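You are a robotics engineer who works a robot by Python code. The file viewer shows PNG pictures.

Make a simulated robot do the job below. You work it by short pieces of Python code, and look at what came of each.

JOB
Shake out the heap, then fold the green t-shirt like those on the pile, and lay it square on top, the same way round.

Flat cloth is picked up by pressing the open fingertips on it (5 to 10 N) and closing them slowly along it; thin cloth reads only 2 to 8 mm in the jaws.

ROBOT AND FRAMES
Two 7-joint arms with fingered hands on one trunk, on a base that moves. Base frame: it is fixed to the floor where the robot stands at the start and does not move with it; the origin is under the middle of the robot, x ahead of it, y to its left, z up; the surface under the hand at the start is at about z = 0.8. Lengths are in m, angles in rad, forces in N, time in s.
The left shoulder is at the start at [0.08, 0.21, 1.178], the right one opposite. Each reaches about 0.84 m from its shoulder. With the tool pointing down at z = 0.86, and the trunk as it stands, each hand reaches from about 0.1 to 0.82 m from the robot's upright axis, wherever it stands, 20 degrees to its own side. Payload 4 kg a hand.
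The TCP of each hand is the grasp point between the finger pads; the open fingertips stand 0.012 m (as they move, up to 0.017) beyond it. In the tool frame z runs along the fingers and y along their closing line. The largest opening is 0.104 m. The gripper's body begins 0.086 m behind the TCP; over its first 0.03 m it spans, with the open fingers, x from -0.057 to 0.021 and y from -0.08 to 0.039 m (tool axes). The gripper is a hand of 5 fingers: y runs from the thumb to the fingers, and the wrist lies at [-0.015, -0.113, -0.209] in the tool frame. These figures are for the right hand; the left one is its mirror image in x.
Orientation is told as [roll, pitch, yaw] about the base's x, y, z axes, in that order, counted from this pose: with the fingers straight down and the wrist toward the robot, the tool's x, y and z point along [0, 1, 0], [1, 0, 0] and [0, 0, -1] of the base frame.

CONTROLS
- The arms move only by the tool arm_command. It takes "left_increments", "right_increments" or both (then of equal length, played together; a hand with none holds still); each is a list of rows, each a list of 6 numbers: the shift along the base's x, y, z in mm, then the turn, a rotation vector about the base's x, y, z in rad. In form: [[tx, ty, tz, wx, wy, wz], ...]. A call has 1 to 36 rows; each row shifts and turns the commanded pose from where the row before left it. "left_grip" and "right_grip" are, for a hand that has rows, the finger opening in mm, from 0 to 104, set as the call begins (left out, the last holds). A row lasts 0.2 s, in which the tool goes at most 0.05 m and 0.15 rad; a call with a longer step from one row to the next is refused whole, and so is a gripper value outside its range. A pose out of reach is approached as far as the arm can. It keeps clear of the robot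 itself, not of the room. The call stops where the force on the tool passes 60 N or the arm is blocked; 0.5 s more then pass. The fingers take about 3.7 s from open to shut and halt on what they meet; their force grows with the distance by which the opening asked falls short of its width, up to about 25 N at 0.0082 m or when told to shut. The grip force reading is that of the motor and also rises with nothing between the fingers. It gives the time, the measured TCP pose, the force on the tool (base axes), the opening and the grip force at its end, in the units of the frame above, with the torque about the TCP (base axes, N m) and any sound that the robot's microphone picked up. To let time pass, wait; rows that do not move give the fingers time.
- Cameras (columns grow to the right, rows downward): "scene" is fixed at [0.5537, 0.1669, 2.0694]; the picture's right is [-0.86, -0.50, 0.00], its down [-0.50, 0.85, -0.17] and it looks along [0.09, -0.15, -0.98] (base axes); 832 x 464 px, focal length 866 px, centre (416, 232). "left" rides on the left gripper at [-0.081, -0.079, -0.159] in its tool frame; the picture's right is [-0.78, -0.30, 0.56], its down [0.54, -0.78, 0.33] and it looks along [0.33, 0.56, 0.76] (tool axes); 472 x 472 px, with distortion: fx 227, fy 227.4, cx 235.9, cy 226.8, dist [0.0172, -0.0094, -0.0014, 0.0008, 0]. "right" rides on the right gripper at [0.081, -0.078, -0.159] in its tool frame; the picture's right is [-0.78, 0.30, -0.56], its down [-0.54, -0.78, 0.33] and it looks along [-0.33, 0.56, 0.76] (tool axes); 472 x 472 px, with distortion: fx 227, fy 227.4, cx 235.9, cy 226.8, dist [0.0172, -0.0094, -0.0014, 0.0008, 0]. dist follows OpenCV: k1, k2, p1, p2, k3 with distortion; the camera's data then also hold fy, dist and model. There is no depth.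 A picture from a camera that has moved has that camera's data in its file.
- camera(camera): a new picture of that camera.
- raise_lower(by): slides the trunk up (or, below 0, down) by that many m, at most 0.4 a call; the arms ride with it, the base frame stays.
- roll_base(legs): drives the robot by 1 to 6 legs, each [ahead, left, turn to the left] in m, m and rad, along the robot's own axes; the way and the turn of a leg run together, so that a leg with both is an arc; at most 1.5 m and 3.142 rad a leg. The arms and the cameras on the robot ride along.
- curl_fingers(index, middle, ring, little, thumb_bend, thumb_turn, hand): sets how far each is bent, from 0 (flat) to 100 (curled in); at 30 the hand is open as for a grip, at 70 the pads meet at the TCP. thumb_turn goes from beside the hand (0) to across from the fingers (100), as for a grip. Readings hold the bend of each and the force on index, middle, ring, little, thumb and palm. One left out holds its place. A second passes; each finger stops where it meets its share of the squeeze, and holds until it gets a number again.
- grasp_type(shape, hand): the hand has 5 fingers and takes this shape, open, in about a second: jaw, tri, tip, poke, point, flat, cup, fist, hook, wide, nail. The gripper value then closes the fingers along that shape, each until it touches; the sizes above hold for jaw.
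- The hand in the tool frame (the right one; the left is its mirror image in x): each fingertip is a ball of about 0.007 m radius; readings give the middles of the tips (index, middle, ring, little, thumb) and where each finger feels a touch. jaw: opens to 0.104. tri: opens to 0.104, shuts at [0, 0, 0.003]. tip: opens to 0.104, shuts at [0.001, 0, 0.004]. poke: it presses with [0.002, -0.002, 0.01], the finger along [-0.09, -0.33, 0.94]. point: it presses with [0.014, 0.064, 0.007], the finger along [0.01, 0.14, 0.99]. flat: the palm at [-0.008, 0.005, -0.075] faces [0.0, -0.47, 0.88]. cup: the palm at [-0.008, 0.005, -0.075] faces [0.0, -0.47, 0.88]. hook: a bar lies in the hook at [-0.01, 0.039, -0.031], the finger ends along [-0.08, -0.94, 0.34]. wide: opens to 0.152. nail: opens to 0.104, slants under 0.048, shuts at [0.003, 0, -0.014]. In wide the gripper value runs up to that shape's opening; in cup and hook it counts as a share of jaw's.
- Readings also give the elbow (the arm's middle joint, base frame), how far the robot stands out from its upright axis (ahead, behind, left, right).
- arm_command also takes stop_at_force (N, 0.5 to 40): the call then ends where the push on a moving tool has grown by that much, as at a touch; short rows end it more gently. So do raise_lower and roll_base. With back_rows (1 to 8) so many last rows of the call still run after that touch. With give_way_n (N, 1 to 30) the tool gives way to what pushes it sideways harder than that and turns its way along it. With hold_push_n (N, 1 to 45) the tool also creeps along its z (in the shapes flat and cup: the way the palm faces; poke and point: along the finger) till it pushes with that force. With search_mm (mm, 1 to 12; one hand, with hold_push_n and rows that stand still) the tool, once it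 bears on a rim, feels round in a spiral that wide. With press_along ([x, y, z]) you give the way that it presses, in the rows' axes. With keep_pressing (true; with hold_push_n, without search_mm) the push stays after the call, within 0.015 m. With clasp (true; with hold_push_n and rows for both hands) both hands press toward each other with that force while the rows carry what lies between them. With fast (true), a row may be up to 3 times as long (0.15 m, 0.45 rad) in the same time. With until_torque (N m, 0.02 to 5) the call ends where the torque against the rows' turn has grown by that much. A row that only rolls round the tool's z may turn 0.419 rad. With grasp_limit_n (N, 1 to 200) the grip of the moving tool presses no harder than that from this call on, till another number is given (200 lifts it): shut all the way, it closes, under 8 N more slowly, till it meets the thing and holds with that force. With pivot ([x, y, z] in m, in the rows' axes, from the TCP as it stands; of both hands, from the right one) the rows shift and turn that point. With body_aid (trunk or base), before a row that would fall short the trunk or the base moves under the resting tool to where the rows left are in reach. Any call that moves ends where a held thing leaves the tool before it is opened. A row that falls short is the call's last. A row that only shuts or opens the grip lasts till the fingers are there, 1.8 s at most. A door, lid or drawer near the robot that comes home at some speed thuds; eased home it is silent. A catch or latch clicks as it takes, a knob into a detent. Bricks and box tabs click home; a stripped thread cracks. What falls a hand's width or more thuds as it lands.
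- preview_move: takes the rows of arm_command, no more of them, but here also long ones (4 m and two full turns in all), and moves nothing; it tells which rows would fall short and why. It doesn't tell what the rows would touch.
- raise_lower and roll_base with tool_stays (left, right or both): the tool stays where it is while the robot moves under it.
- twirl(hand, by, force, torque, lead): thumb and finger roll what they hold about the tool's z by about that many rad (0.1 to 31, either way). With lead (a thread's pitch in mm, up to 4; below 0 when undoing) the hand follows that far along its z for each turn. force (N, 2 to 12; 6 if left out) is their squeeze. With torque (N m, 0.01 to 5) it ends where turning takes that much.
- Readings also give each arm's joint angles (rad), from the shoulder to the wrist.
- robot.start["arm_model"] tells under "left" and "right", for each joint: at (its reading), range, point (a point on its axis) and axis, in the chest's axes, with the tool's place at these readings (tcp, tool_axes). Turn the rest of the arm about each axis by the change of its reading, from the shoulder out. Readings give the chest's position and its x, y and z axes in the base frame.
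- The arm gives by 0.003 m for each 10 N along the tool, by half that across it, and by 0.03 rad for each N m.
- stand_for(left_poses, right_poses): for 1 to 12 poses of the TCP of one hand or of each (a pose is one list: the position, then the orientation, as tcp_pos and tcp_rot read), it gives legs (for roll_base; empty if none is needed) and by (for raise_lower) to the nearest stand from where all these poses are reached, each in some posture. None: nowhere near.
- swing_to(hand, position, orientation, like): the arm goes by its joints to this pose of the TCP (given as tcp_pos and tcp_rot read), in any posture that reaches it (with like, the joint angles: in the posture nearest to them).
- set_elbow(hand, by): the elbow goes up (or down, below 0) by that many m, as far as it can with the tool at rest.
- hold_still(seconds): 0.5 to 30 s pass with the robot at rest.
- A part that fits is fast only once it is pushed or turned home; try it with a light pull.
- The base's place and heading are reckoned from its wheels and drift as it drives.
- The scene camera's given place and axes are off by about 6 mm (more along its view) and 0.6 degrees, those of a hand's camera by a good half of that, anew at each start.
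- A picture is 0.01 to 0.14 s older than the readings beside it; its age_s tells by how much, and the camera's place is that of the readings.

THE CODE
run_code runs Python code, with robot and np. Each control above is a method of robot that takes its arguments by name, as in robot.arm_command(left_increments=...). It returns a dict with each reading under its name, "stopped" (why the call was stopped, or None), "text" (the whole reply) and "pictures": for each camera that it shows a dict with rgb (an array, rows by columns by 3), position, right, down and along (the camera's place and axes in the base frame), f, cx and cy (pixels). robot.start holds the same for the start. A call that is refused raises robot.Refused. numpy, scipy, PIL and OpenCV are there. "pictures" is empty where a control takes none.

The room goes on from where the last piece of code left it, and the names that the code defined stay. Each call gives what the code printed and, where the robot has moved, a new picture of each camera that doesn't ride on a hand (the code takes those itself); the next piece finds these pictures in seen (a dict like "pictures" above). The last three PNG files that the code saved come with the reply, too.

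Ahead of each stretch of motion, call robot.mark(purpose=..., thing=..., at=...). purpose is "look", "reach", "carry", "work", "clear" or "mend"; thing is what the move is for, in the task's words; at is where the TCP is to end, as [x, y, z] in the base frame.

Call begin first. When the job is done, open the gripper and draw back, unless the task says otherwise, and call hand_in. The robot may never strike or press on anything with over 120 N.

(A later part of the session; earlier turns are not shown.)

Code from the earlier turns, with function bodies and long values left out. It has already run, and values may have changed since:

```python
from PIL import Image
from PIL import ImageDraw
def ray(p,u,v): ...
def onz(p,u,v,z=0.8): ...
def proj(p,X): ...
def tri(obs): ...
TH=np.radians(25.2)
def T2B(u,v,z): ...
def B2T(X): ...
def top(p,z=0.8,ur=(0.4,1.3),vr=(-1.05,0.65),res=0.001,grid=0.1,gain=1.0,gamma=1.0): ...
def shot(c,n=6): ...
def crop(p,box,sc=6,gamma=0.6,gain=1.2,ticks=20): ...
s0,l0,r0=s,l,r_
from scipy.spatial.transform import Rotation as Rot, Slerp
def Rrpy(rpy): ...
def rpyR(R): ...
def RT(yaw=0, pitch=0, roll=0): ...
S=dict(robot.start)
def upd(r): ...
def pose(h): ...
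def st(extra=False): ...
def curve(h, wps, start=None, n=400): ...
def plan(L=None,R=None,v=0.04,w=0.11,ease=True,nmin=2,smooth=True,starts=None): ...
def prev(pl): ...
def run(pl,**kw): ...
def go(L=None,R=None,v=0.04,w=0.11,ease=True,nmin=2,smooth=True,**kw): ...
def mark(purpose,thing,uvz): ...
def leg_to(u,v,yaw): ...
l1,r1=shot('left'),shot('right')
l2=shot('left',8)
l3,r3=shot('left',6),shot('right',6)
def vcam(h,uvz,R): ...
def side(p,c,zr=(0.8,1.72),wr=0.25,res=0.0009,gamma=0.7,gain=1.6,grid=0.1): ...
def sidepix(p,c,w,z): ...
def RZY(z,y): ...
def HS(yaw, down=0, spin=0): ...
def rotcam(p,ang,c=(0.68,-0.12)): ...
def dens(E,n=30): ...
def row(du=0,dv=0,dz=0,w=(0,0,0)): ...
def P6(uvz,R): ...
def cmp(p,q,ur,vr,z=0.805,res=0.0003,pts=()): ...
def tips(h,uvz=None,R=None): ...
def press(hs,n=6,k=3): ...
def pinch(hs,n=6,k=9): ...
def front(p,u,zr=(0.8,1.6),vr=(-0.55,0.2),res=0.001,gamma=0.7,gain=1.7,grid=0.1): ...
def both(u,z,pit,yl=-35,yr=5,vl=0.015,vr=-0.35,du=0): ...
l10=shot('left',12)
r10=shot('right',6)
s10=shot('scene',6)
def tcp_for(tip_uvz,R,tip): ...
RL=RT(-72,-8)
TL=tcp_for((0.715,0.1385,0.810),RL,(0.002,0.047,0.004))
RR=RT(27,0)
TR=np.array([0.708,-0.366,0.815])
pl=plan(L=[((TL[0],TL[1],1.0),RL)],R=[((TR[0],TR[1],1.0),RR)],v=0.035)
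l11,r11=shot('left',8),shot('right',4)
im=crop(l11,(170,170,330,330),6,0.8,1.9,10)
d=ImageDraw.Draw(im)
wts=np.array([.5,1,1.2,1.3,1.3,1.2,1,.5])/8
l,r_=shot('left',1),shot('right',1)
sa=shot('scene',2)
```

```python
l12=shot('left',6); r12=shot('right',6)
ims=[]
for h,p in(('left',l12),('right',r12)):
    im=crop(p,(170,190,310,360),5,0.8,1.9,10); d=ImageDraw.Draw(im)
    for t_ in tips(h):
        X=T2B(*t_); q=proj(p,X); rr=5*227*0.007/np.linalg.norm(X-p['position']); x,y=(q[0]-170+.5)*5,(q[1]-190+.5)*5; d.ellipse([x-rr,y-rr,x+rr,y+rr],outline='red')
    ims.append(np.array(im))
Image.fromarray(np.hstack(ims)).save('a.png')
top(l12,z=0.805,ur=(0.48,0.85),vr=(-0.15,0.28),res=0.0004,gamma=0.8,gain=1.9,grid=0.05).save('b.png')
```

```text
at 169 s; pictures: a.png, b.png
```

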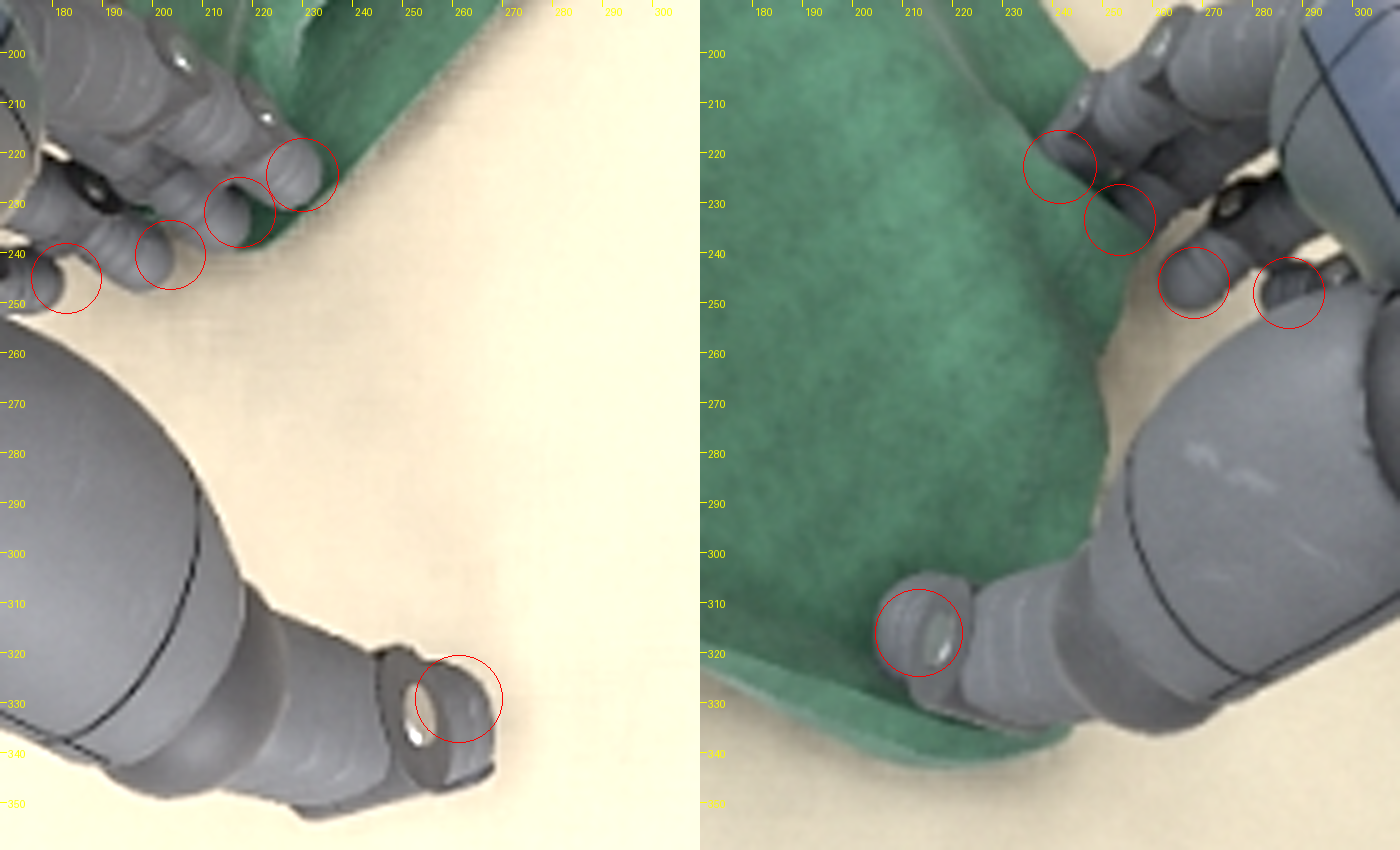

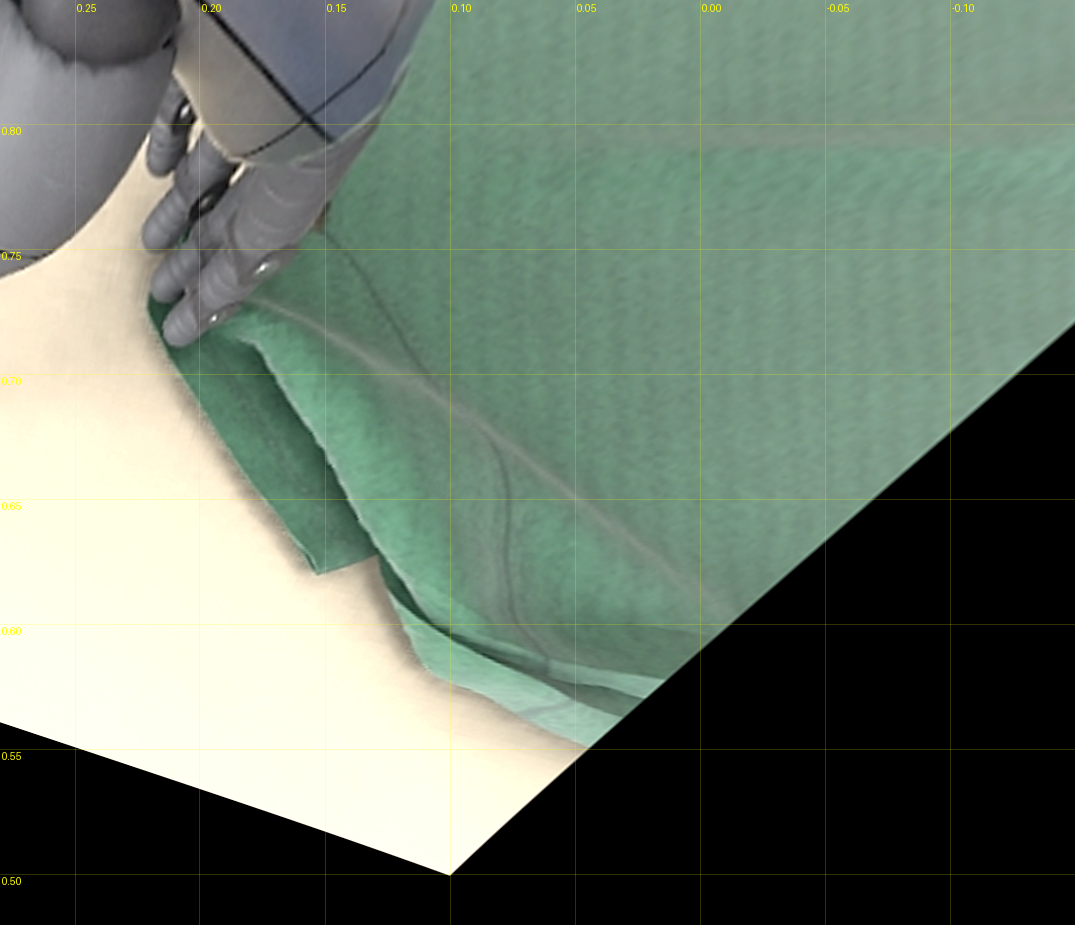

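```python
_shot=shot
def shot(c,n=3):
    p=_shot(c,n)
    if c=='left': p['cx']-=4.5; p['cy']+=1.0
    return p
RL2=RT(-62,-8); T2=tcp_for((0.637,0.152,0.8095),RL2,(0.002,0.047,0.004)); print(T2)
p0=B2T(pose('left')[0])
mark('reach','the left sleeve of the green t-shirt',tuple(T2))
go(L=[((p0[0]-0.005,p0[1]-0.003,0.84),RL),((T2[0]+0.004,T2[1]+0.004,0.842),RL2),((T2[0],T2[1],0.8195),RL2)],v=0.025)
press(['left'],6,2); st()
mark('work','the left sleeve of the green t-shirt (smooth it out)',(T2[0]-0.012,T2[1]+0.108,0.82))
wts=np.array([.5,1,1.2,1.3,1.3,1.2,1,.5])/8
run({'left_increments':[row(-0.014*w,0.106*w) for w in wts]},hold_push_n=6); st()
l,r_=shot('left',2),shot('right',1); sa=shot('scene',2)
top(sa,z=0.805,ur=(0.46,1.26),vr=(-0.56,0.12),res=0.0007,gamma=0.7,gain=1.7,grid=0.05).save('a.png')
top(l,z=0.805,ur=(0.48,0.85),vr=(-0.15,0.32),res=0.0005,gamma=0.8,gain=1.9,grid=0.05).save('b.png')
Image.fromarray(np.hstack([crop(l,(0,0,472,472),2,0.7,1.4,50),crop(r_,(0,0,472,472),2,0.7,1.4,50)])).save('c.png')
```

```text
[0.61364503 0.1916642  0.82000221]
rows 8 wall 34.2 | 
rows 2 wall 9.7 | 
t 171.3 stopped None base [ 0.35  -0.232] 0.1 chest z 1.2572
  left UVZ [0.6142 0.192  0.8194] yaw,pitch,roll [-61.7  -8.    0.4] F [-1.2  2.1  8. ] gap 0.083 gf 0.1 [0.0, 0.1, 0.0, 0.0, 0.0, 0.0] elb [0.42 0.04 0.96]
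  right UVZ [ 0.6895 -0.431   0.8131] yaw,pitch,roll [26.9 -0.   0.1] F [3.6 1.7 3. ] gap 0.0725 gf 0.5 [0.0, 0.0, 0.0, 0.0, 0.0, 0.0] elb [ 0.38 -0.69  1.1 ]
rows 8 wall 34.3 | 
t 173.4 stopped None base [ 0.35  -0.232] 0.1 chest z 1.2572
  left UVZ [0.5999 0.2975 0.8194] yaw,pitch,roll [-61.8  -7.8   0.3] F [ 0.1 -2.8  3.7] gap 0.0817 gf 0.1 [0.1, 0.0, 0.0, 0.0, 0.0, 0.0] elb [0.42 0.12 0.99]
  right UVZ [ 0.6896 -0.4311  0.813 ] yaw,pitch,roll [26.9 -0.   0.1] F [3.4 1.7 3.6] gap 0.0725 gf 0.2 [0.0, 0.0, 0.0, 0.0, 0.0, 0.1] elb [ 0.38 -0.69  1.1 ]
at 173 s; pictures: scene, a.png, b.png, c.png
```

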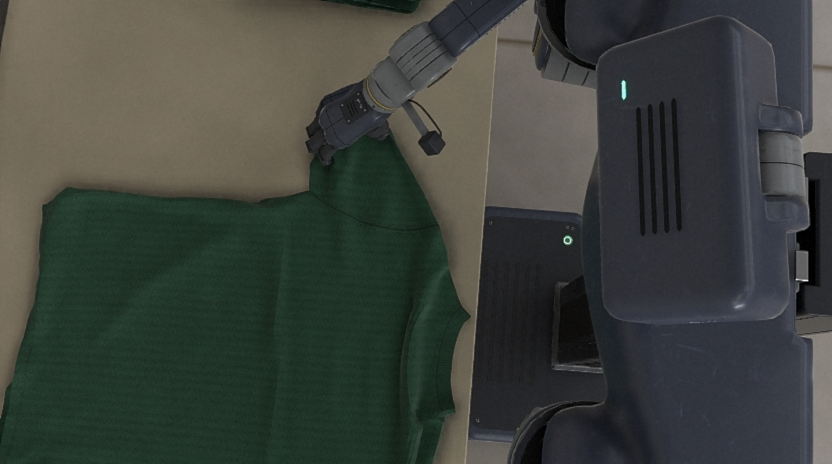

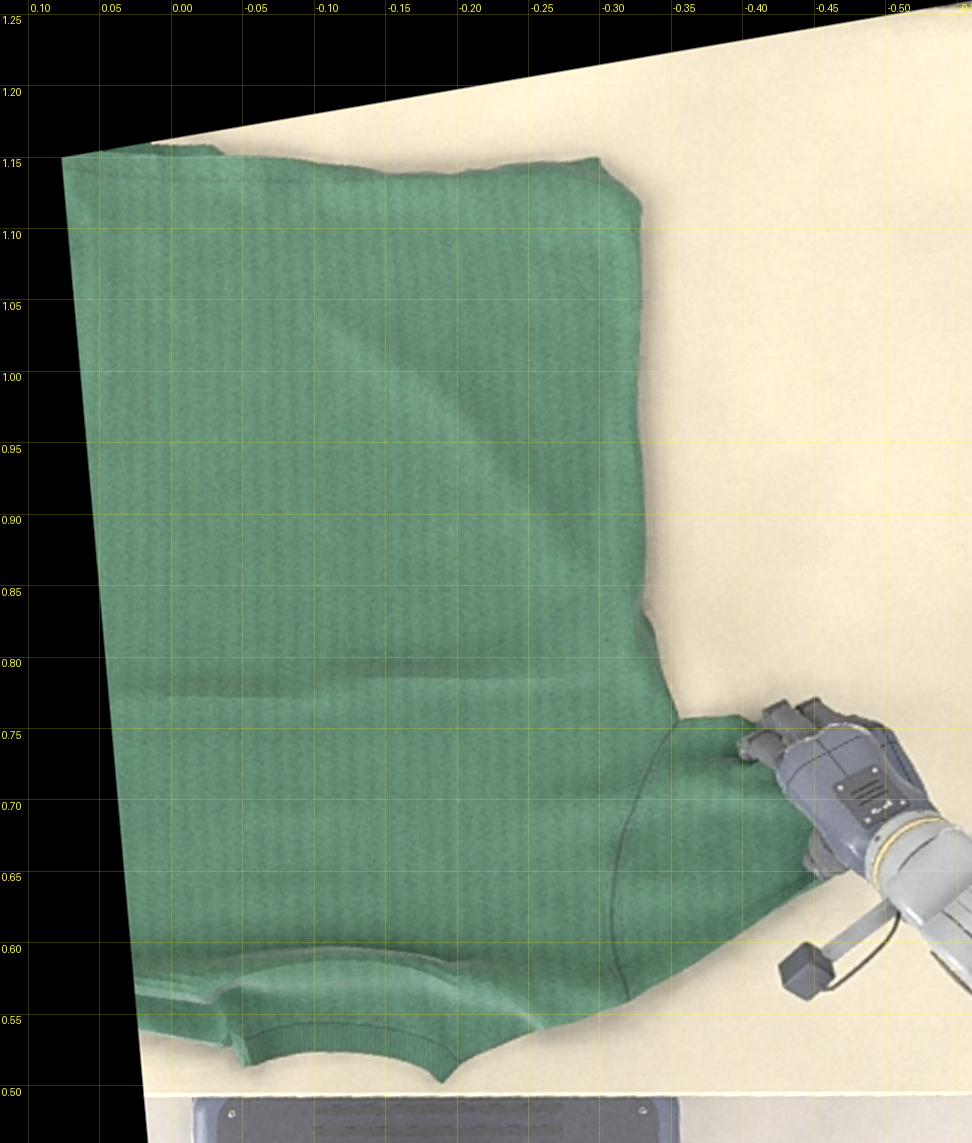

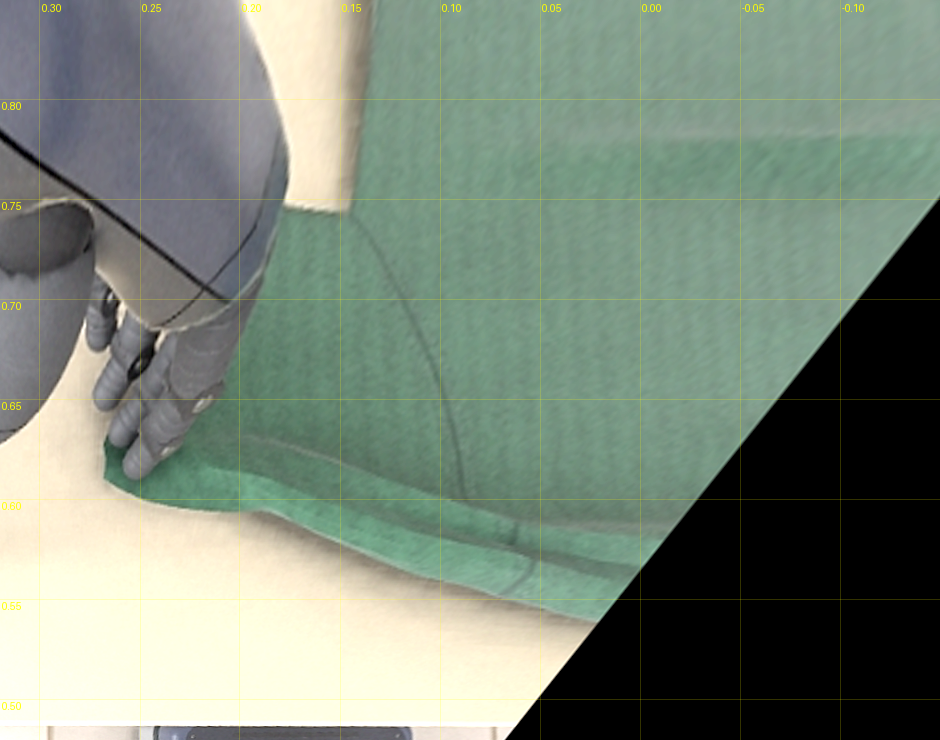

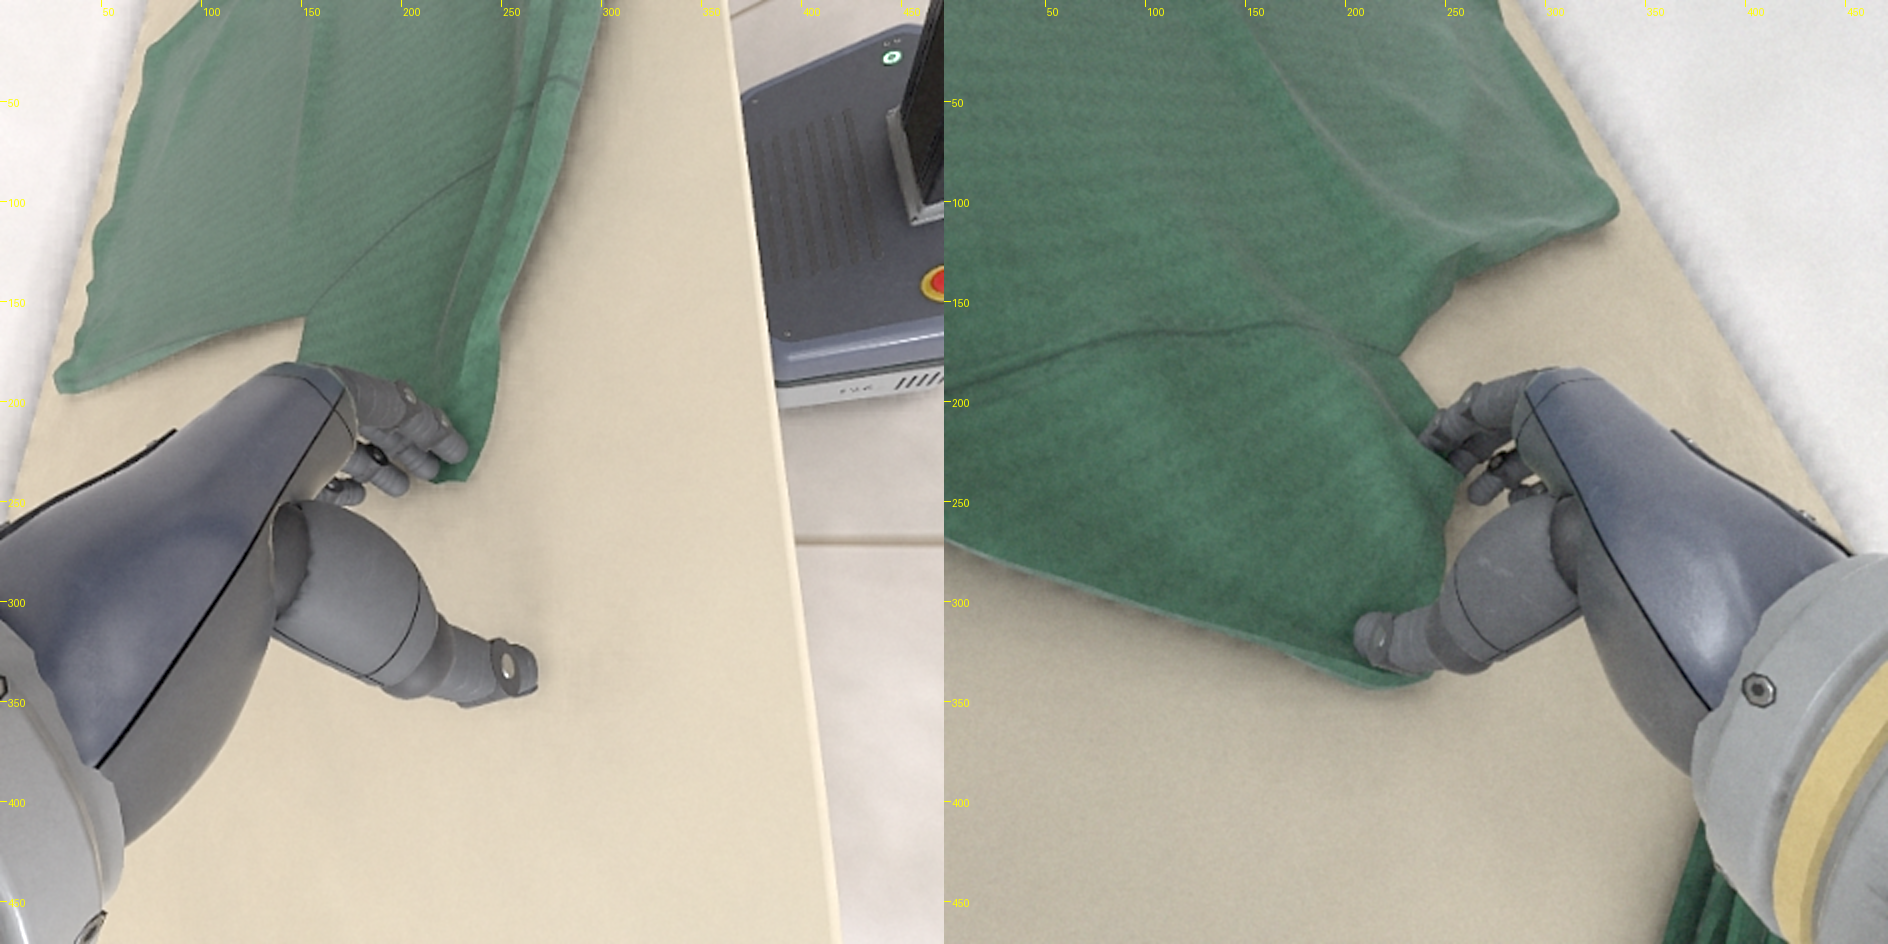

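```python
for p in(l0,l1,l2,l3):
    if abs(p['cx']-235.9)<0.1: p['cx']-=4.5; p['cy']+=1.0
kw=dict(z=0.86,ur=(0.54,0.98),vr=(-0.98,-0.58),res=0.0007,gamma=0.7,gain=1.6,grid=0.05)
Image.fromarray(np.vstack([np.hstack([top(p,**kw) for p in(l3,l2,r3)]),np.hstack([top(p,**kw) for p in(r0,r1,r10)])])).save('a.png')
```

```text
at 173 s; pictures: a.png
```

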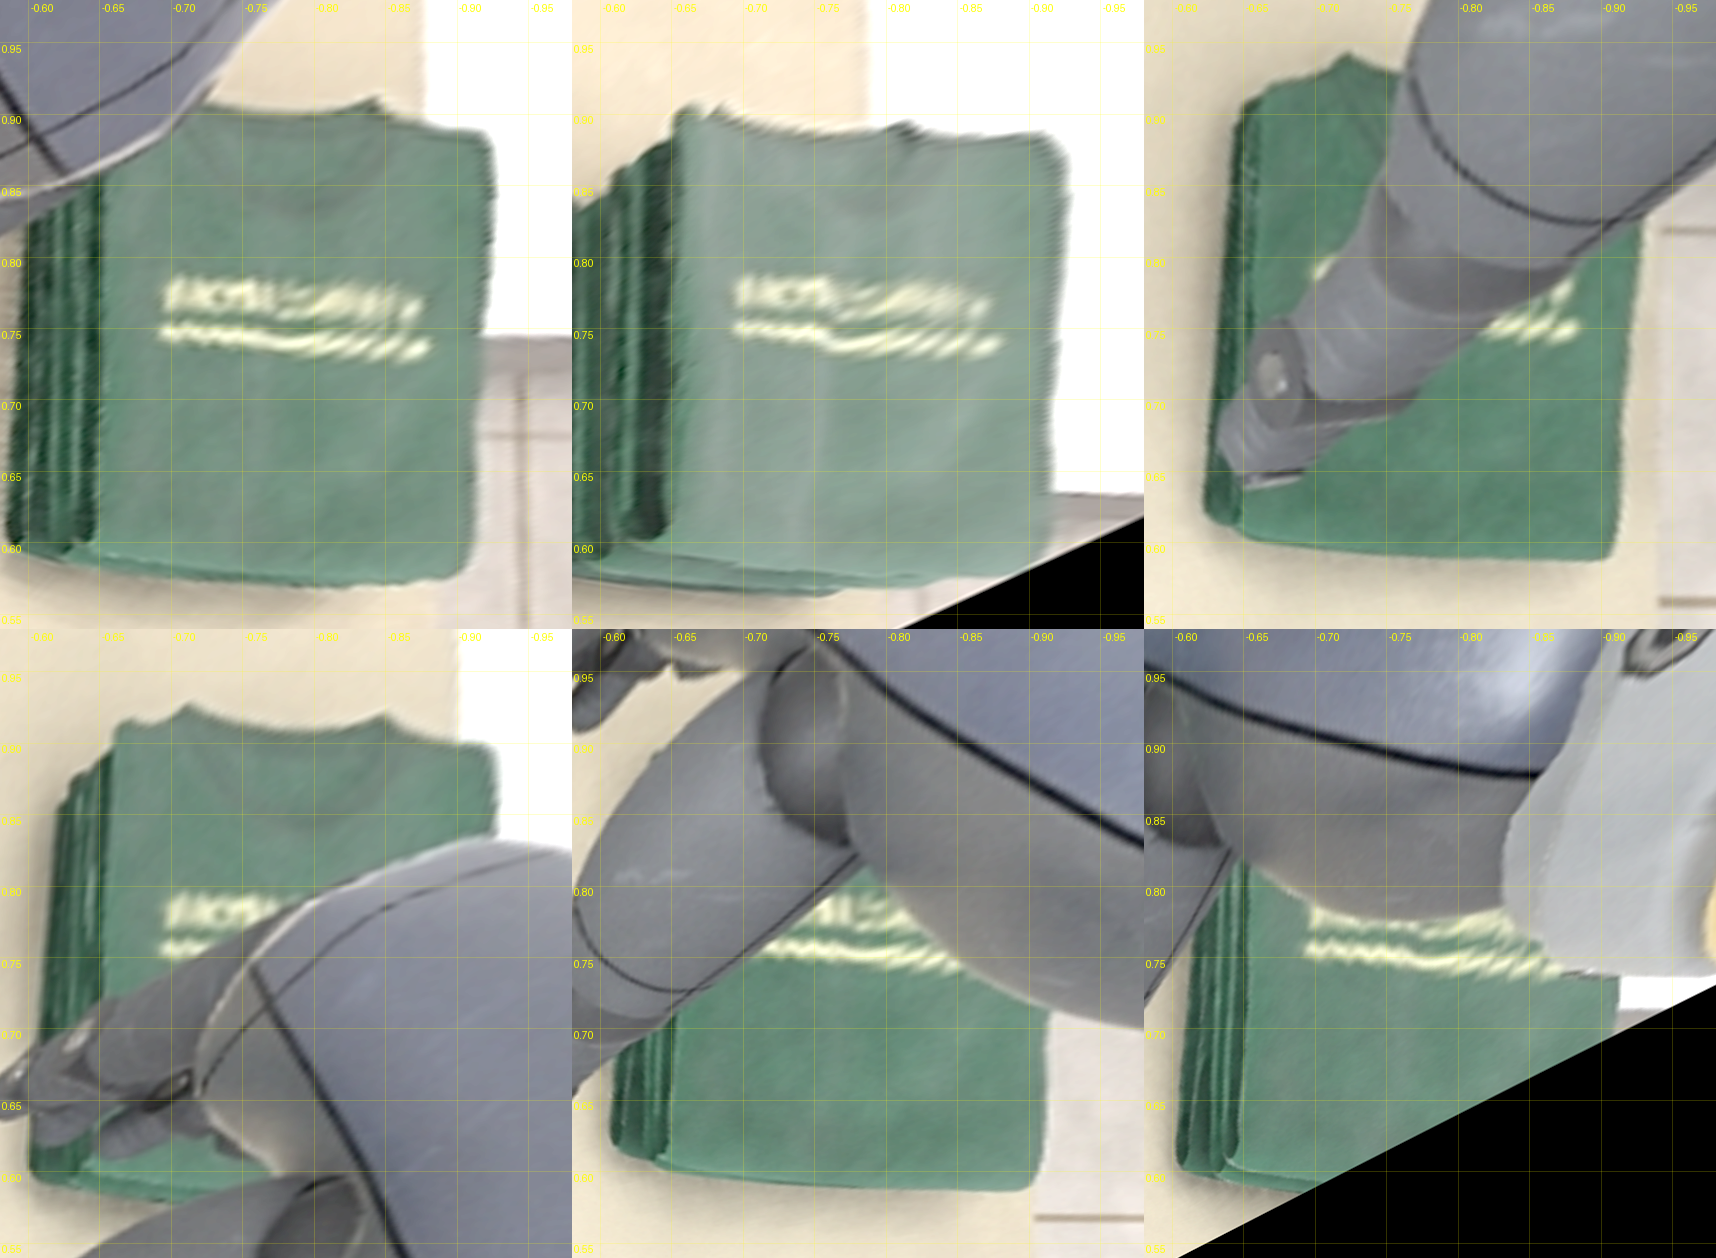

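```python
RL3=RT(-52,-8,8); T3=tcp_for((0.549,0.020,0.8095),RL3,(-0.006,0.047,0.0045)); print(T3)
p0=B2T(pose('left')[0])
pl=plan(L=[((p0[0]-0.003,p0[1]-0.005,0.845),RL2),((T3[0],T3[1]+0.01,0.85),RL3),((T3[0],T3[1],T3[2]+0.0005),RL3)],v=0.03); r=prev(pl)
r2=prev(plan(L=[((T3[0],T3[1],T3[2]),RL3),((T3[0]-0.03,T3[1],T3[2]),RL3)]))
if 'every row' in r['text'] and 'every row' in r2['text']:
    mark('work','the left shoulder of the green t-shirt (smooth it out)',(T3[0]-0.028,T3[1],T3[2]))
    run(pl); press(['left'],5,2); st()
    l=shot('left',1); crop(l,(120,100,400,380),3,0.7,1.6,50).save('c.png')
    run({'left_increments':[row(-0.007,0.001)]*4},hold_push_n=5); st()
    l=shot('left',2); sa=shot('scene',2)
    top(l,z=0.805,ur=(0.46,0.85),vr=(-0.3,0.32),res=0.0006,gamma=0.8,gain=1.9,grid=0.05).save('b.png')
```

```text
[0.52498742 0.05936822 0.82128089]
PREVIEW left hand would fall short: row 5, 6, 7, 8, 9, 10 (row 5: joint 1, 6 at its end (1 is at the shoulder); short by 0.02 m and 0.017 rad; another posture of the arm reaches the last pose; with body_aid the robot looks for a place from which the rows are in reach)
left fingertips at the last pose, as now bent (base frame): [[0.488, 0.252, 0.809], [0.497, 0.267, 0.811], [0.503, 0.28, 0.817], [0.51, 0.291, 0.833], [0.407, 0.299, 0.825]]
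PREVIEW every row is in reach
left fingertips at the last pose, as now bent (base frame): [[0.461, 0.239, 0.808], [0.469, 0.254, 0.81], [0.476, 0.267, 0.817], [0.483, 0.278, 0.833], [0.38, 0.287, 0.824]]
at 173 s; pictures: scene
```

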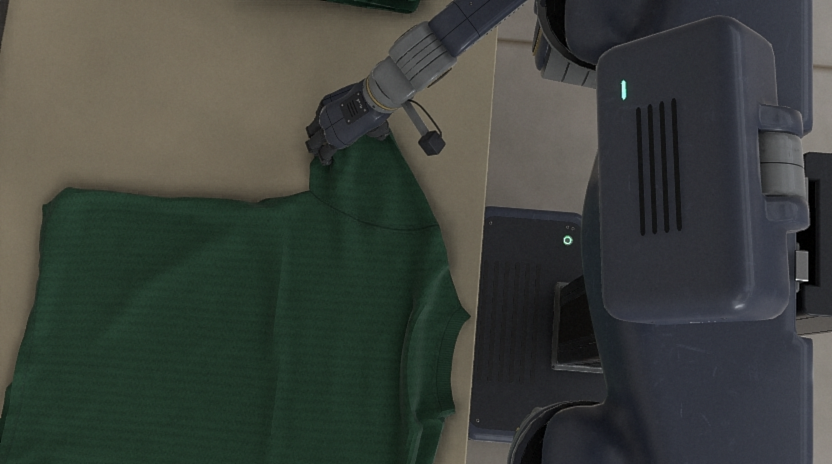

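```python
mark('reach','the left shoulder of the green t-shirt',tuple(T3))
go(L=[((p0[0]-0.005,p0[1]-0.01,0.85),RL2)],v=0.02,ease=False)
r=upd(robot.set_elbow(hand='left',by=0.22)); print(r['text'].split('clock')[0]); st(True)
pl=plan(L=[((T3[0]+0.005,T3[1]+0.02,0.85),RL3),((T3[0],T3[1],T3[2]+0.0005),RL3)],v=0.03); r=prev(pl)
r2=prev(plan(L=[((T3[0]+0.005,T3[1]+0.02,0.85),RL3),((T3[0],T3[1],T3[2]),RL3),((T3[0]-0.03,T3[1],T3[2]),RL3)],v=0.03))
```

```text
rows 2 wall 17.7 | 

t 175.6 stopped None base [ 0.35  -0.232] 0.1 chest z 1.2569
  left UVZ [0.595  0.2885 0.848 ] yaw,pitch,roll [-61.8  -8.8  -0.1] F [-0.9  0.3 -1. ] gap 0.081 gf 0.1 [0.0, 0.0, 0.1, 0.0, 0.0, 0.0] elb [0.36 0.16 1.03]
    q [1.838, 0.726, -1.087, 1.304, 1.112, -1.808, -1.805] tips [[-0.0059, 0.0474, 0.0041], [0.0105, 0.047, 0.0043], [0.0262, 0.0468, -0.0004], [0.0414, 0.0459, -0.0143], [0.0, -0.0487, 0.0032]]
  right UVZ [ 0.6895 -0.4308  0.813 ] yaw,pitch,roll [26.9 -0.   0. ] F [3.8 0.6 3.8] gap 0.0727 gf 0.4 [0.0, 0.0, 0.0, 0.0, 0.0, 0.1] elb [ 0.38 -0.69  1.1 ]
    q [-1.442, -0.963, 0.787, 1.986, 0.429, -0.644, 0.365] tips [[0.0061, 0.046, 0.0044], [-0.0105, 0.0424, 0.0041], [-0.0266, 0.0395, -0.0003], [-0.0418, 0.0412, -0.0121], [0.0004, -0.042, 0.003]]
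PREVIEW left hand would fall short: row 4, 5, 6, 7, 8, 9 (row 4: joint 1, 6 at its end (1 is at the shoulder); short by 0.024 m and 0.017 rad; another posture of the arm reaches the last pose; with body_aid the robot looks for a place from which the rows are in reach)
left fingertips at the last pose, as now bent (base frame): [[0.488, 0.251, 0.811], [0.496, 0.266, 0.814], [0.504, 0.279, 0.82], [0.511, 0.29, 0.836], [0.407, 0.299, 0.826]]
PREVIEW left hand would fall short: row 4, 5, 6, 7, 8, 9, 11, 12 (row 4: joint 1, 6 at its end (1 is at the shoulder); short by 0.025 m and 0.017 rad; another posture of the arm reaches the last pose; with body_aid the robot looks for a place from which the rows are in reach)
left fingertips at the last pose, as now bent (base frame): [[0.461, 0.238, 0.811], [0.469, 0.253, 0.813], [0.477, 0.266, 0.819], [0.483, 0.277, 0.835], [0.38, 0.286, 0.825]]
at 176 s; pictures: scene
```

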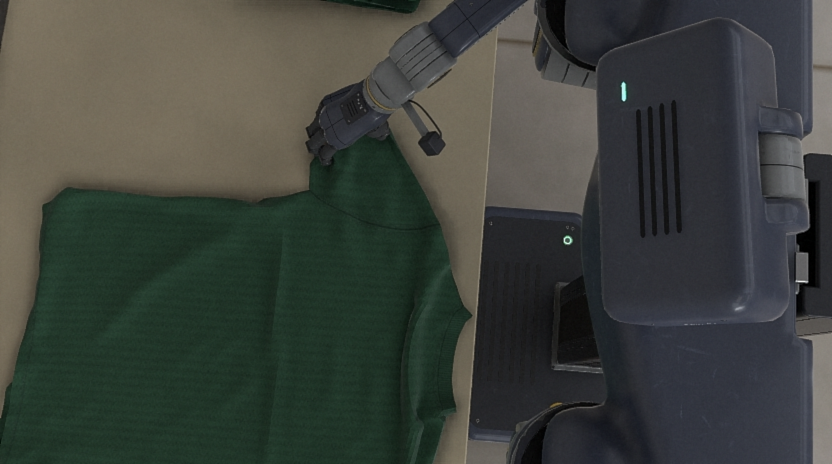

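```python
from scipy.optimize import least_squares
AM=robot.start['arm_model']
def fk(h,q):
    m=AM[h]; R=np.eye(3); t=np.zeros(3); pts=[]
    for i in range(7):
        a=np.array(m['axis'][i]); a=a/np.linalg.norm(a); p=np.array(m['point'][i]); pts.append(R@p+t)
        Ri=Rot.from_rotvec(a*(q[i]-m['at'][i])).as_matrix(); t=t+R@(p-Ri@p); R=R@Ri
    return R@np.array(m['tcp'])+t, R@np.array(m['tool_axes']).T, np.array(pts)
def chest(stand):
    u,v,yaw,z=stand; return T2B(u,v,z), Rot.from_euler('z',TH+np.radians(yaw)).as_matrix()
def curstand():
    c=B2T(S['chest position']); return (c[0],c[1],np.degrees(S['robot x, y, heading'][2]-TH),c[2])
def ik(h,uvz,R,stand,q0,wq=0.01,elb=None):
    c,C=chest(stand); p=C.T@(T2B(*uvz)-c); Rc=C.T@R; rg=np.array(AM[h]['range'])
    def f(q):
        P_,R_,pts=fk(h,q); e=[(P_-p)*10,Rot.from_matrix(R_@Rc.T).as_rotvec()*2,(q-q0)*wq]
        if elb is not None: e.append([0.3*((C@pts[3]+c)[2]-elb)])
        return np.concatenate(e)
    r=least_squares(f,np.clip(q0,rg[:,0]+.06,rg[:,1]-.06),bounds=(rg[:,0]+.05,rg[:,1]-.05))
    P_,R_,pts=fk(h,r.x); return r.x,np.linalg.norm(P_-p),B2T(pts@C.T+c)
for h in('left','right'):
    P_,R_,pts=fk(h,S[h+'_joint angles']); c,C=chest(curstand()); print(np.round(B2T(C@P_+c),3),np.round(B2T(pts@C.T+c)[3],3))
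for yaw in(-30,-15,0,15):
    R_=RT(yaw,8,0); T_=tcp_for((0.549,0.02,0.8095),R_,(0,-0.0487,0.003))
    r2=robot.preview_move(**plan(L=[((T_[0],T_[1]+0.02,0.85),R_),(T_,R_),((T_[0]-0.03,T_[1],T_[2]),R_)],v=0.03)); print(yaw,np.round(T_,3),r2['text'].split('fingertips')[0])
    q,e,pts=ik('left',T_,R_,curstand(),np.array(S['left_joint angles'])); print('   ',np.round(q,2),round(e,4),np.round(pts[3],2))
```

```text
[0.593 0.288 0.849] [0.354 0.159 1.027]
[ 0.688 -0.43   0.814] [ 0.377 -0.692  1.097]
-30 [ 0.59  -0.004  0.819] left hand would fall short: row 5, 6, 7 (row 5: joint 1, 6 at its end (1 is at the shoulder); short by 0.015 m and 0.035 rad; another posture of the arm reaches the last pose; with body_aid the robot looks for a place from which the rows are in reach)
left 
    [ 1.66 -0.65 -0.27  2.07  0.56 -1.74 -1.93] 0.0 [ 0.44 -0.22  1.03]
-15 [0.595 0.008 0.819] every row is in reach
left 
    [ 1.73 -0.75 -0.23  2.11  0.6  -1.58 -1.87] 0.0 [ 0.45 -0.24  1.05]
0 [0.597 0.02  0.819] every row is in reach
left 
    [ 1.8  -0.87 -0.2   2.13  0.63 -1.4  -1.82] 0.0 [ 0.47 -0.26  1.08]
15 [0.595 0.032 0.819] every row is in reach
left 
    [ 1.82 -0.98 -0.18  2.15  0.69 -1.18 -1.74] 0.0 [ 0.48 -0.27  1.11]
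at 176 s; pictures: scene
```

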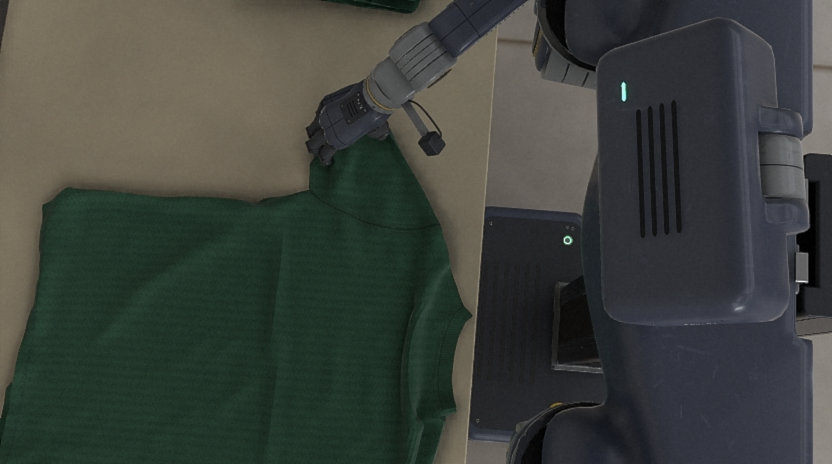

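```python
def segd(a,b,c,d):
    s=np.linspace(0,1,15)[:,None]; A=a+(b-a)*s; Bq=c+(d-c)*s
    return np.linalg.norm(A[:,None]-Bq[None],axis=2).min()
def segs(h,uvz,R,pts):
    t=np.array(uvz); sx=1 if h=='right' else -1
    cam=t+B2T(R@np.array([0.081*sx,-0.078,-0.159])); kn=t+B2T(R@np.array([-0.015*sx,0.02,-0.1]))
    return [(pts[1],pts[3]),(pts[3],pts[5]),(pts[5],kn),(kn,t),(pts[6],cam)]
def simul(stand,Ls,Rs,qL,qR,eL=None,eR=None):
    for a,b in zip(Ls,Rs):
        qL,e1,p1=ik('left',a[0],a[1],stand,qL,elb=eL); qR,e2,p2=ik('right',b[0],b[1],stand,qR,elb=eR)
        dm=min(segd(*x,*y) for x in segs('left',a[0],a[1],p1) for y in segs('right',b[0],b[1],p2))
        print(' L',np.round(qL,1),round(e1,3),np.round(p1[3],2),'| R',np.round(qR,1),round(e2,3),np.round(p2[3],2),'gap',round(dm,2))
def arc(p0,p1,hh,n=5):
    p0,p1=np.array(p0),np.array(p1); out=[]
    for a in np.linspace(0,np.pi,n):
        s=(1-np.cos(a))/2; p=p0+(p1-p0)*s; p[2]+=hh*np.sin(a); out.append(p)
    return out
qn=np.array([0.9,1.4,-1.3,1.0,1.3,-1.2,0.0])
for nm,stand,La,Ra in[('right flap',(0.41,-0.09,-30,1.24),arc((1.09,-0.305,.814),(1.085,-0.153,.83),.06),arc((0.679,-0.436,.814),(0.667,-0.049,.83),.14)),
                      ('left flap',(0.39,0.13,-30,1.24),arc((1.09,0.125,.814),(1.095,-0.055,.83),.07),arc((0.66,0.225,.814),(0.672,-0.18,.83),.14))]:
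    print(nm,stand)
    simul(stand,[(p,RT(-20)) for p in La],[(p,RT(y)) for p,y in zip(Ra,np.linspace(27,10,5) if nm[0]=='r' else np.linspace(-10,20,5))],qn,np.array(S['right_joint angles']),eL=1.2)
```

```text
right flap (0.41, -0.09, -30, 1.24)
 L [ 0.2  1.3 -2.2  0.7  1.2 -0.6  1.1] 0.0 [ 0.86 -0.03  1.18] | R [-1.8 -0.9  1.2  1.7  1.2 -0.8 -0.6] 0.0 [ 0.29 -0.54  1.06] gap 0.3
 L [ 0.3  1.4 -2.   0.9  1.1 -0.7  1.1] 0.0 [0.88 0.02 1.2 ] | R [-1.8 -0.5  1.6  2.1  0.8 -1.4 -0.4] 0.001 [ 0.31 -0.45  0.98] gap 0.29
 L [ 0.6  1.4 -1.9  1.1  1.  -0.8  1.1] 0.0 [0.88 0.08 1.2 ] | R [-1.7  0.2  1.2  2.3  0.  -1.8 -0.3] 0.0 [ 0.38 -0.25  0.95] gap 0.27
 L [ 0.7  1.4 -2.   1.2  0.9 -0.7  1.1] 0.0 [0.87 0.13 1.2 ] | R [-1.8  0.2  0.6  2.1 -0.3 -1.6  0.3] 0.0 [ 0.37 -0.27  0.94] gap 0.18
 L [ 0.7  1.4 -2.1  1.2  0.9 -0.6  1.2] 0.0 [0.87 0.13 1.2 ] | R [-1.8  0.1  0.4  1.7 -0.4 -1.3  0.7] 0.0 [ 0.37 -0.29  0.94] gap 0.24
left flap (0.39, 0.13, -30, 1.24)
 L [ 0.8  1.4 -2.1  1.1  1.  -0.5  1. ] 0.0 [0.84 0.38 1.19] | R [-1.8  0.4  0.4  1.4 -0.7 -1.4  1.1] 0.0 [ 0.37 -0.    0.95] gap 0.22
 L [ 0.8  1.4 -2.   1.2  1.  -0.7  0.9] 0.0 [0.84 0.38 1.2 ] | R [-1.7  0.3  0.4  1.8 -0.6 -1.6  0.7] 0.0 [ 0.37 -0.01  0.95] gap 0.17
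 L [ 0.7  1.4 -1.9  1.1  1.  -0.8  0.9] 0.0 [0.85 0.34 1.2 ] | R [-1.5  0.2  0.6  2.2 -0.3 -1.7  0.1] 0.0 [ 0.37 -0.05  0.94] gap 0.21
 L [ 0.4  1.4 -1.9  0.9  1.1 -0.7  1. ] 0.0 [0.86 0.27 1.2 ] | R [-1.1  0.1  0.9  2.2  0.3 -1.7 -0.5] 0.0 [ 0.35 -0.07  0.94] gap 0.31
 L [ 0.3  1.4 -2.2  0.7  1.3 -0.6  1. ] 0.0 [0.85 0.21 1.19] | R [-1.  -0.   1.   1.8  0.5 -1.4 -0.9] 0.0 [ 0.33 -0.08  0.94] gap 0.31
at 176 s; pictures: none, as the robot has not moved
```

```python
RL3=RT(-12,8,0); T3=tcp_for((0.550,0.018,0.8095),RL3,(0,-0.0487,0.003))
pl=plan(L=[((T3[0],T3[1]+0.02,0.85),RL3),((T3[0],T3[1],T3[2]+0.0005),RL3)],v=0.035); r=prev(pl)
if 'every row' in r['text']:
    mark('work','the left shoulder of the green t-shirt (smooth it out)',(T3[0]-0.028,T3[1],T3[2]))
    run(pl); press(['left'],5,2); st()
    l=shot('left',1); crop(l,(120,140,400,420),3,0.7,1.6,50).save('c.png')
    run({'left_increments':[row(-0.007,0.001)]*4},hold_push_n=5); st()
    l=shot('left',2); crop(l,(120,140,400,420),3,0.7,1.6,50).save('b.png')
```

```text
PREVIEW every row is in reach
left fingertips at the last pose, as now bent (base frame): [[0.584, 0.265, 0.823], [0.58, 0.282, 0.823], [0.576, 0.297, 0.827], [0.569, 0.311, 0.841], [0.491, 0.25, 0.811]]
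rows 12 wall 58.2 | 
rows 2 wall 24.2 | 
t 179.6 stopped None base [ 0.35  -0.232] 0.1 chest z 1.257
  left UVZ [0.5969 0.0067 0.8193] yaw,pitch,roll [-12.3   8.1   0. ] F [-0.6  1.6  3.9] gap 0.0803 gf 0.1 [0.1, 0.1, 0.1, 0.0, 0.0, 0.0] elb [ 0.41 -0.24  1.05]
  right UVZ [ 0.6894 -0.4317  0.813 ] yaw,pitch,roll [26.9 -0.   0.1] F [4.5 1.8 5.2] gap 0.0727 gf 0.7 [0.0, 0.0, 0.0, 0.0, 0.0, 0.1] elb [ 0.38 -0.69  1.1 ]
rows 4 wall 22.1 | 
t 181.0 stopped None base [ 0.35  -0.232] 0.1 chest z 1.257
  left UVZ [0.5699 0.01   0.8184] yaw,pitch,roll [-12.3   7.9   0.2] F [1.9 0.9 5.9] gap 0.0772 gf 0.1 [0.1, 0.0, 0.0, 0.0, 0.0, 0.1] elb [ 0.41 -0.24  1.05]
  right UVZ [ 0.6894 -0.4319  0.8129] yaw,pitch,roll [26.9  0.1  0.2] F [4.3 1.8 5.7] gap 0.0727 gf 0.2 [0.0, 0.0, 0.0, 0.1, 0.0, 0.1] elb [ 0.38 -0.69  1.1 ]
at 181 s; pictures: scene, c.png, b.png
```

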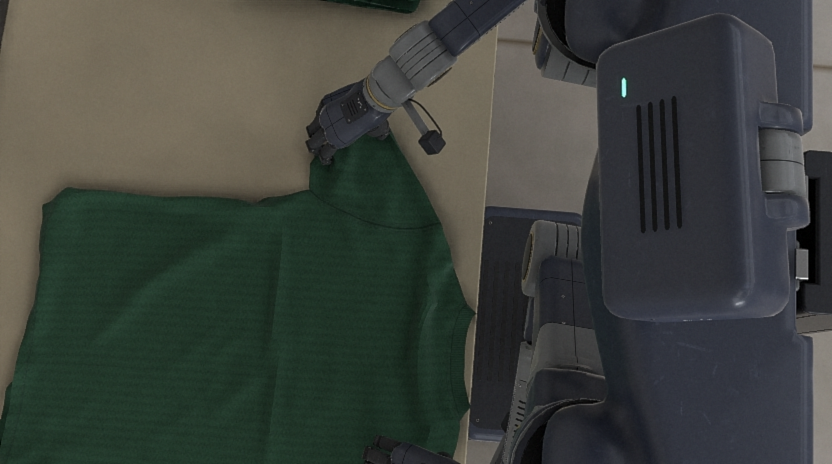

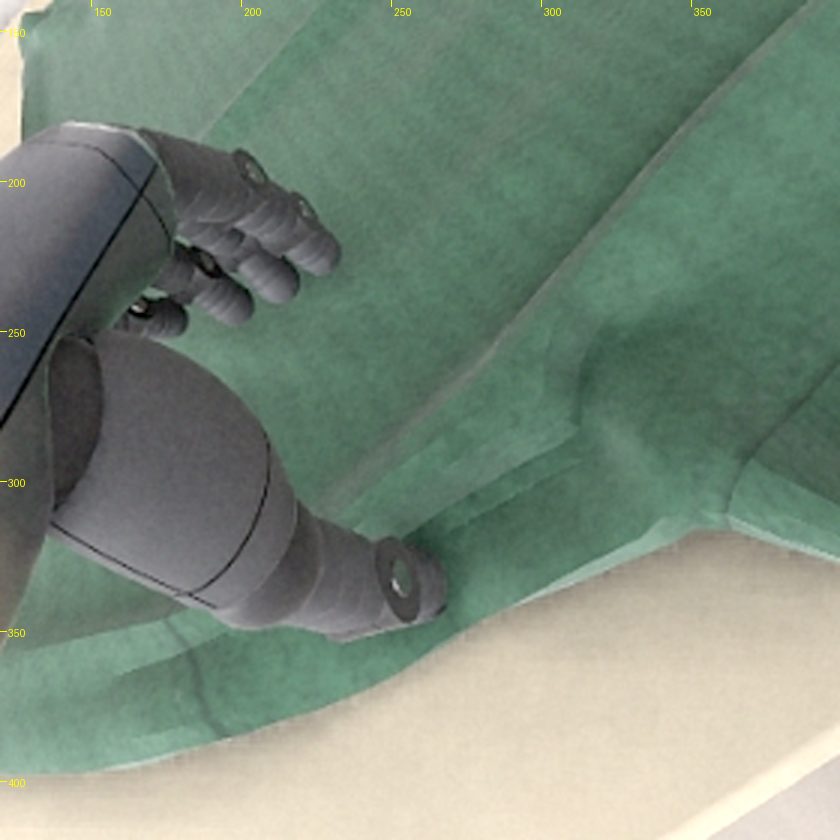

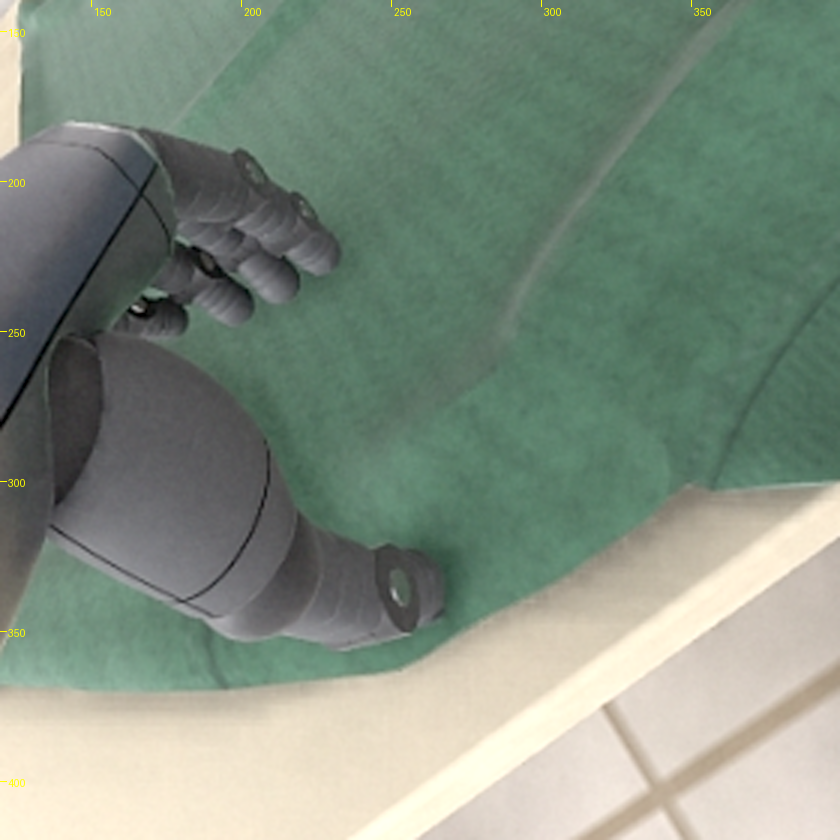

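```python
def pre(stand,uvz,yaw):
    u0,v0,y0,_=curstand(); a=np.radians(y0-stand[2]); d=np.array(uvz[:2])-np.array(stand[:2])
    d=np.array([[np.cos(a),-np.sin(a)],[np.sin(a),np.cos(a)]])@d
    return (u0+d[0],v0+d[1],uvz[2]),yaw+y0-stand[2]
SA=(0.40,-0.11,-30)
(Lp,Ly),(Rp,Ry)=pre(SA,(1.07,-0.30,0.89),-20),pre(SA,(0.679,-0.436,0.89),27)
pL,pR=B2T(pose('left')[0]),B2T(pose('right')[0])
pl=plan(L=[((pL[0]+0.005,pL[1],0.86),RL3),(Lp,RT(Ly))],R=[((pR[0],pR[1],0.85),RR),(Rp,RT(Ry))]); r=prev(pl)
if 'every row' in r['text']:
    mark('reach','the right hem corner and sleeve of the green t-shirt',(1.09,-0.305,0.814))
    run(pl,left_grip=48,right_grip=48); st(True)
    r=upd(robot.set_elbow(hand='left',by=0.17)); st()
    r=upd(robot.roll_base(legs=[leg_to(*SA)])); print(r['text'].split('clock')[0]); st(True)
    s13,l13,r13=shot('scene',4),shot('left',4),shot('right',4)
    top(s13,z=0.805,ur=(0.46,1.26),vr=(-0.56,0.12),res=0.0007,gamma=0.7,gain=1.7,grid=0.05).save('a.png')
    cmp(l13,sa,(0.95,1.2),(-0.40,-0.2),pts=tips('left')[:,:2]).save('b.png')
    cmp(r13,s13,(0.54,0.82),(-0.52,-0.28),res=0.00035,pts=tips('right')[:,:2]).save('c.png')
```

```text
PREVIEW left hand would fall short: row 9, 10, 11, 12, 13, 14, 15 (row 9: joint 1 at its end (1 is at the shoulder); short by 0.011 m and 0.0 rad; another posture of the arm reaches the last pose; with body_aid the robot looks for a place from which the rows are in reach)
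left fingertips at the last pose, as now bent (base frame): [[0.99, 0.402, 0.883], [0.98, 0.416, 0.883], [0.971, 0.429, 0.887], [0.961, 0.441, 0.901], [0.909, 0.351, 0.884]]
right fingertips at the last pose, as now bent (base frame): [[0.838, 0.027, 0.884], [0.855, 0.022, 0.884], [0.87, 0.016, 0.888], [0.885, 0.016, 0.9], [0.833, -0.062, 0.885]]
at 181 s; pictures: scene
```

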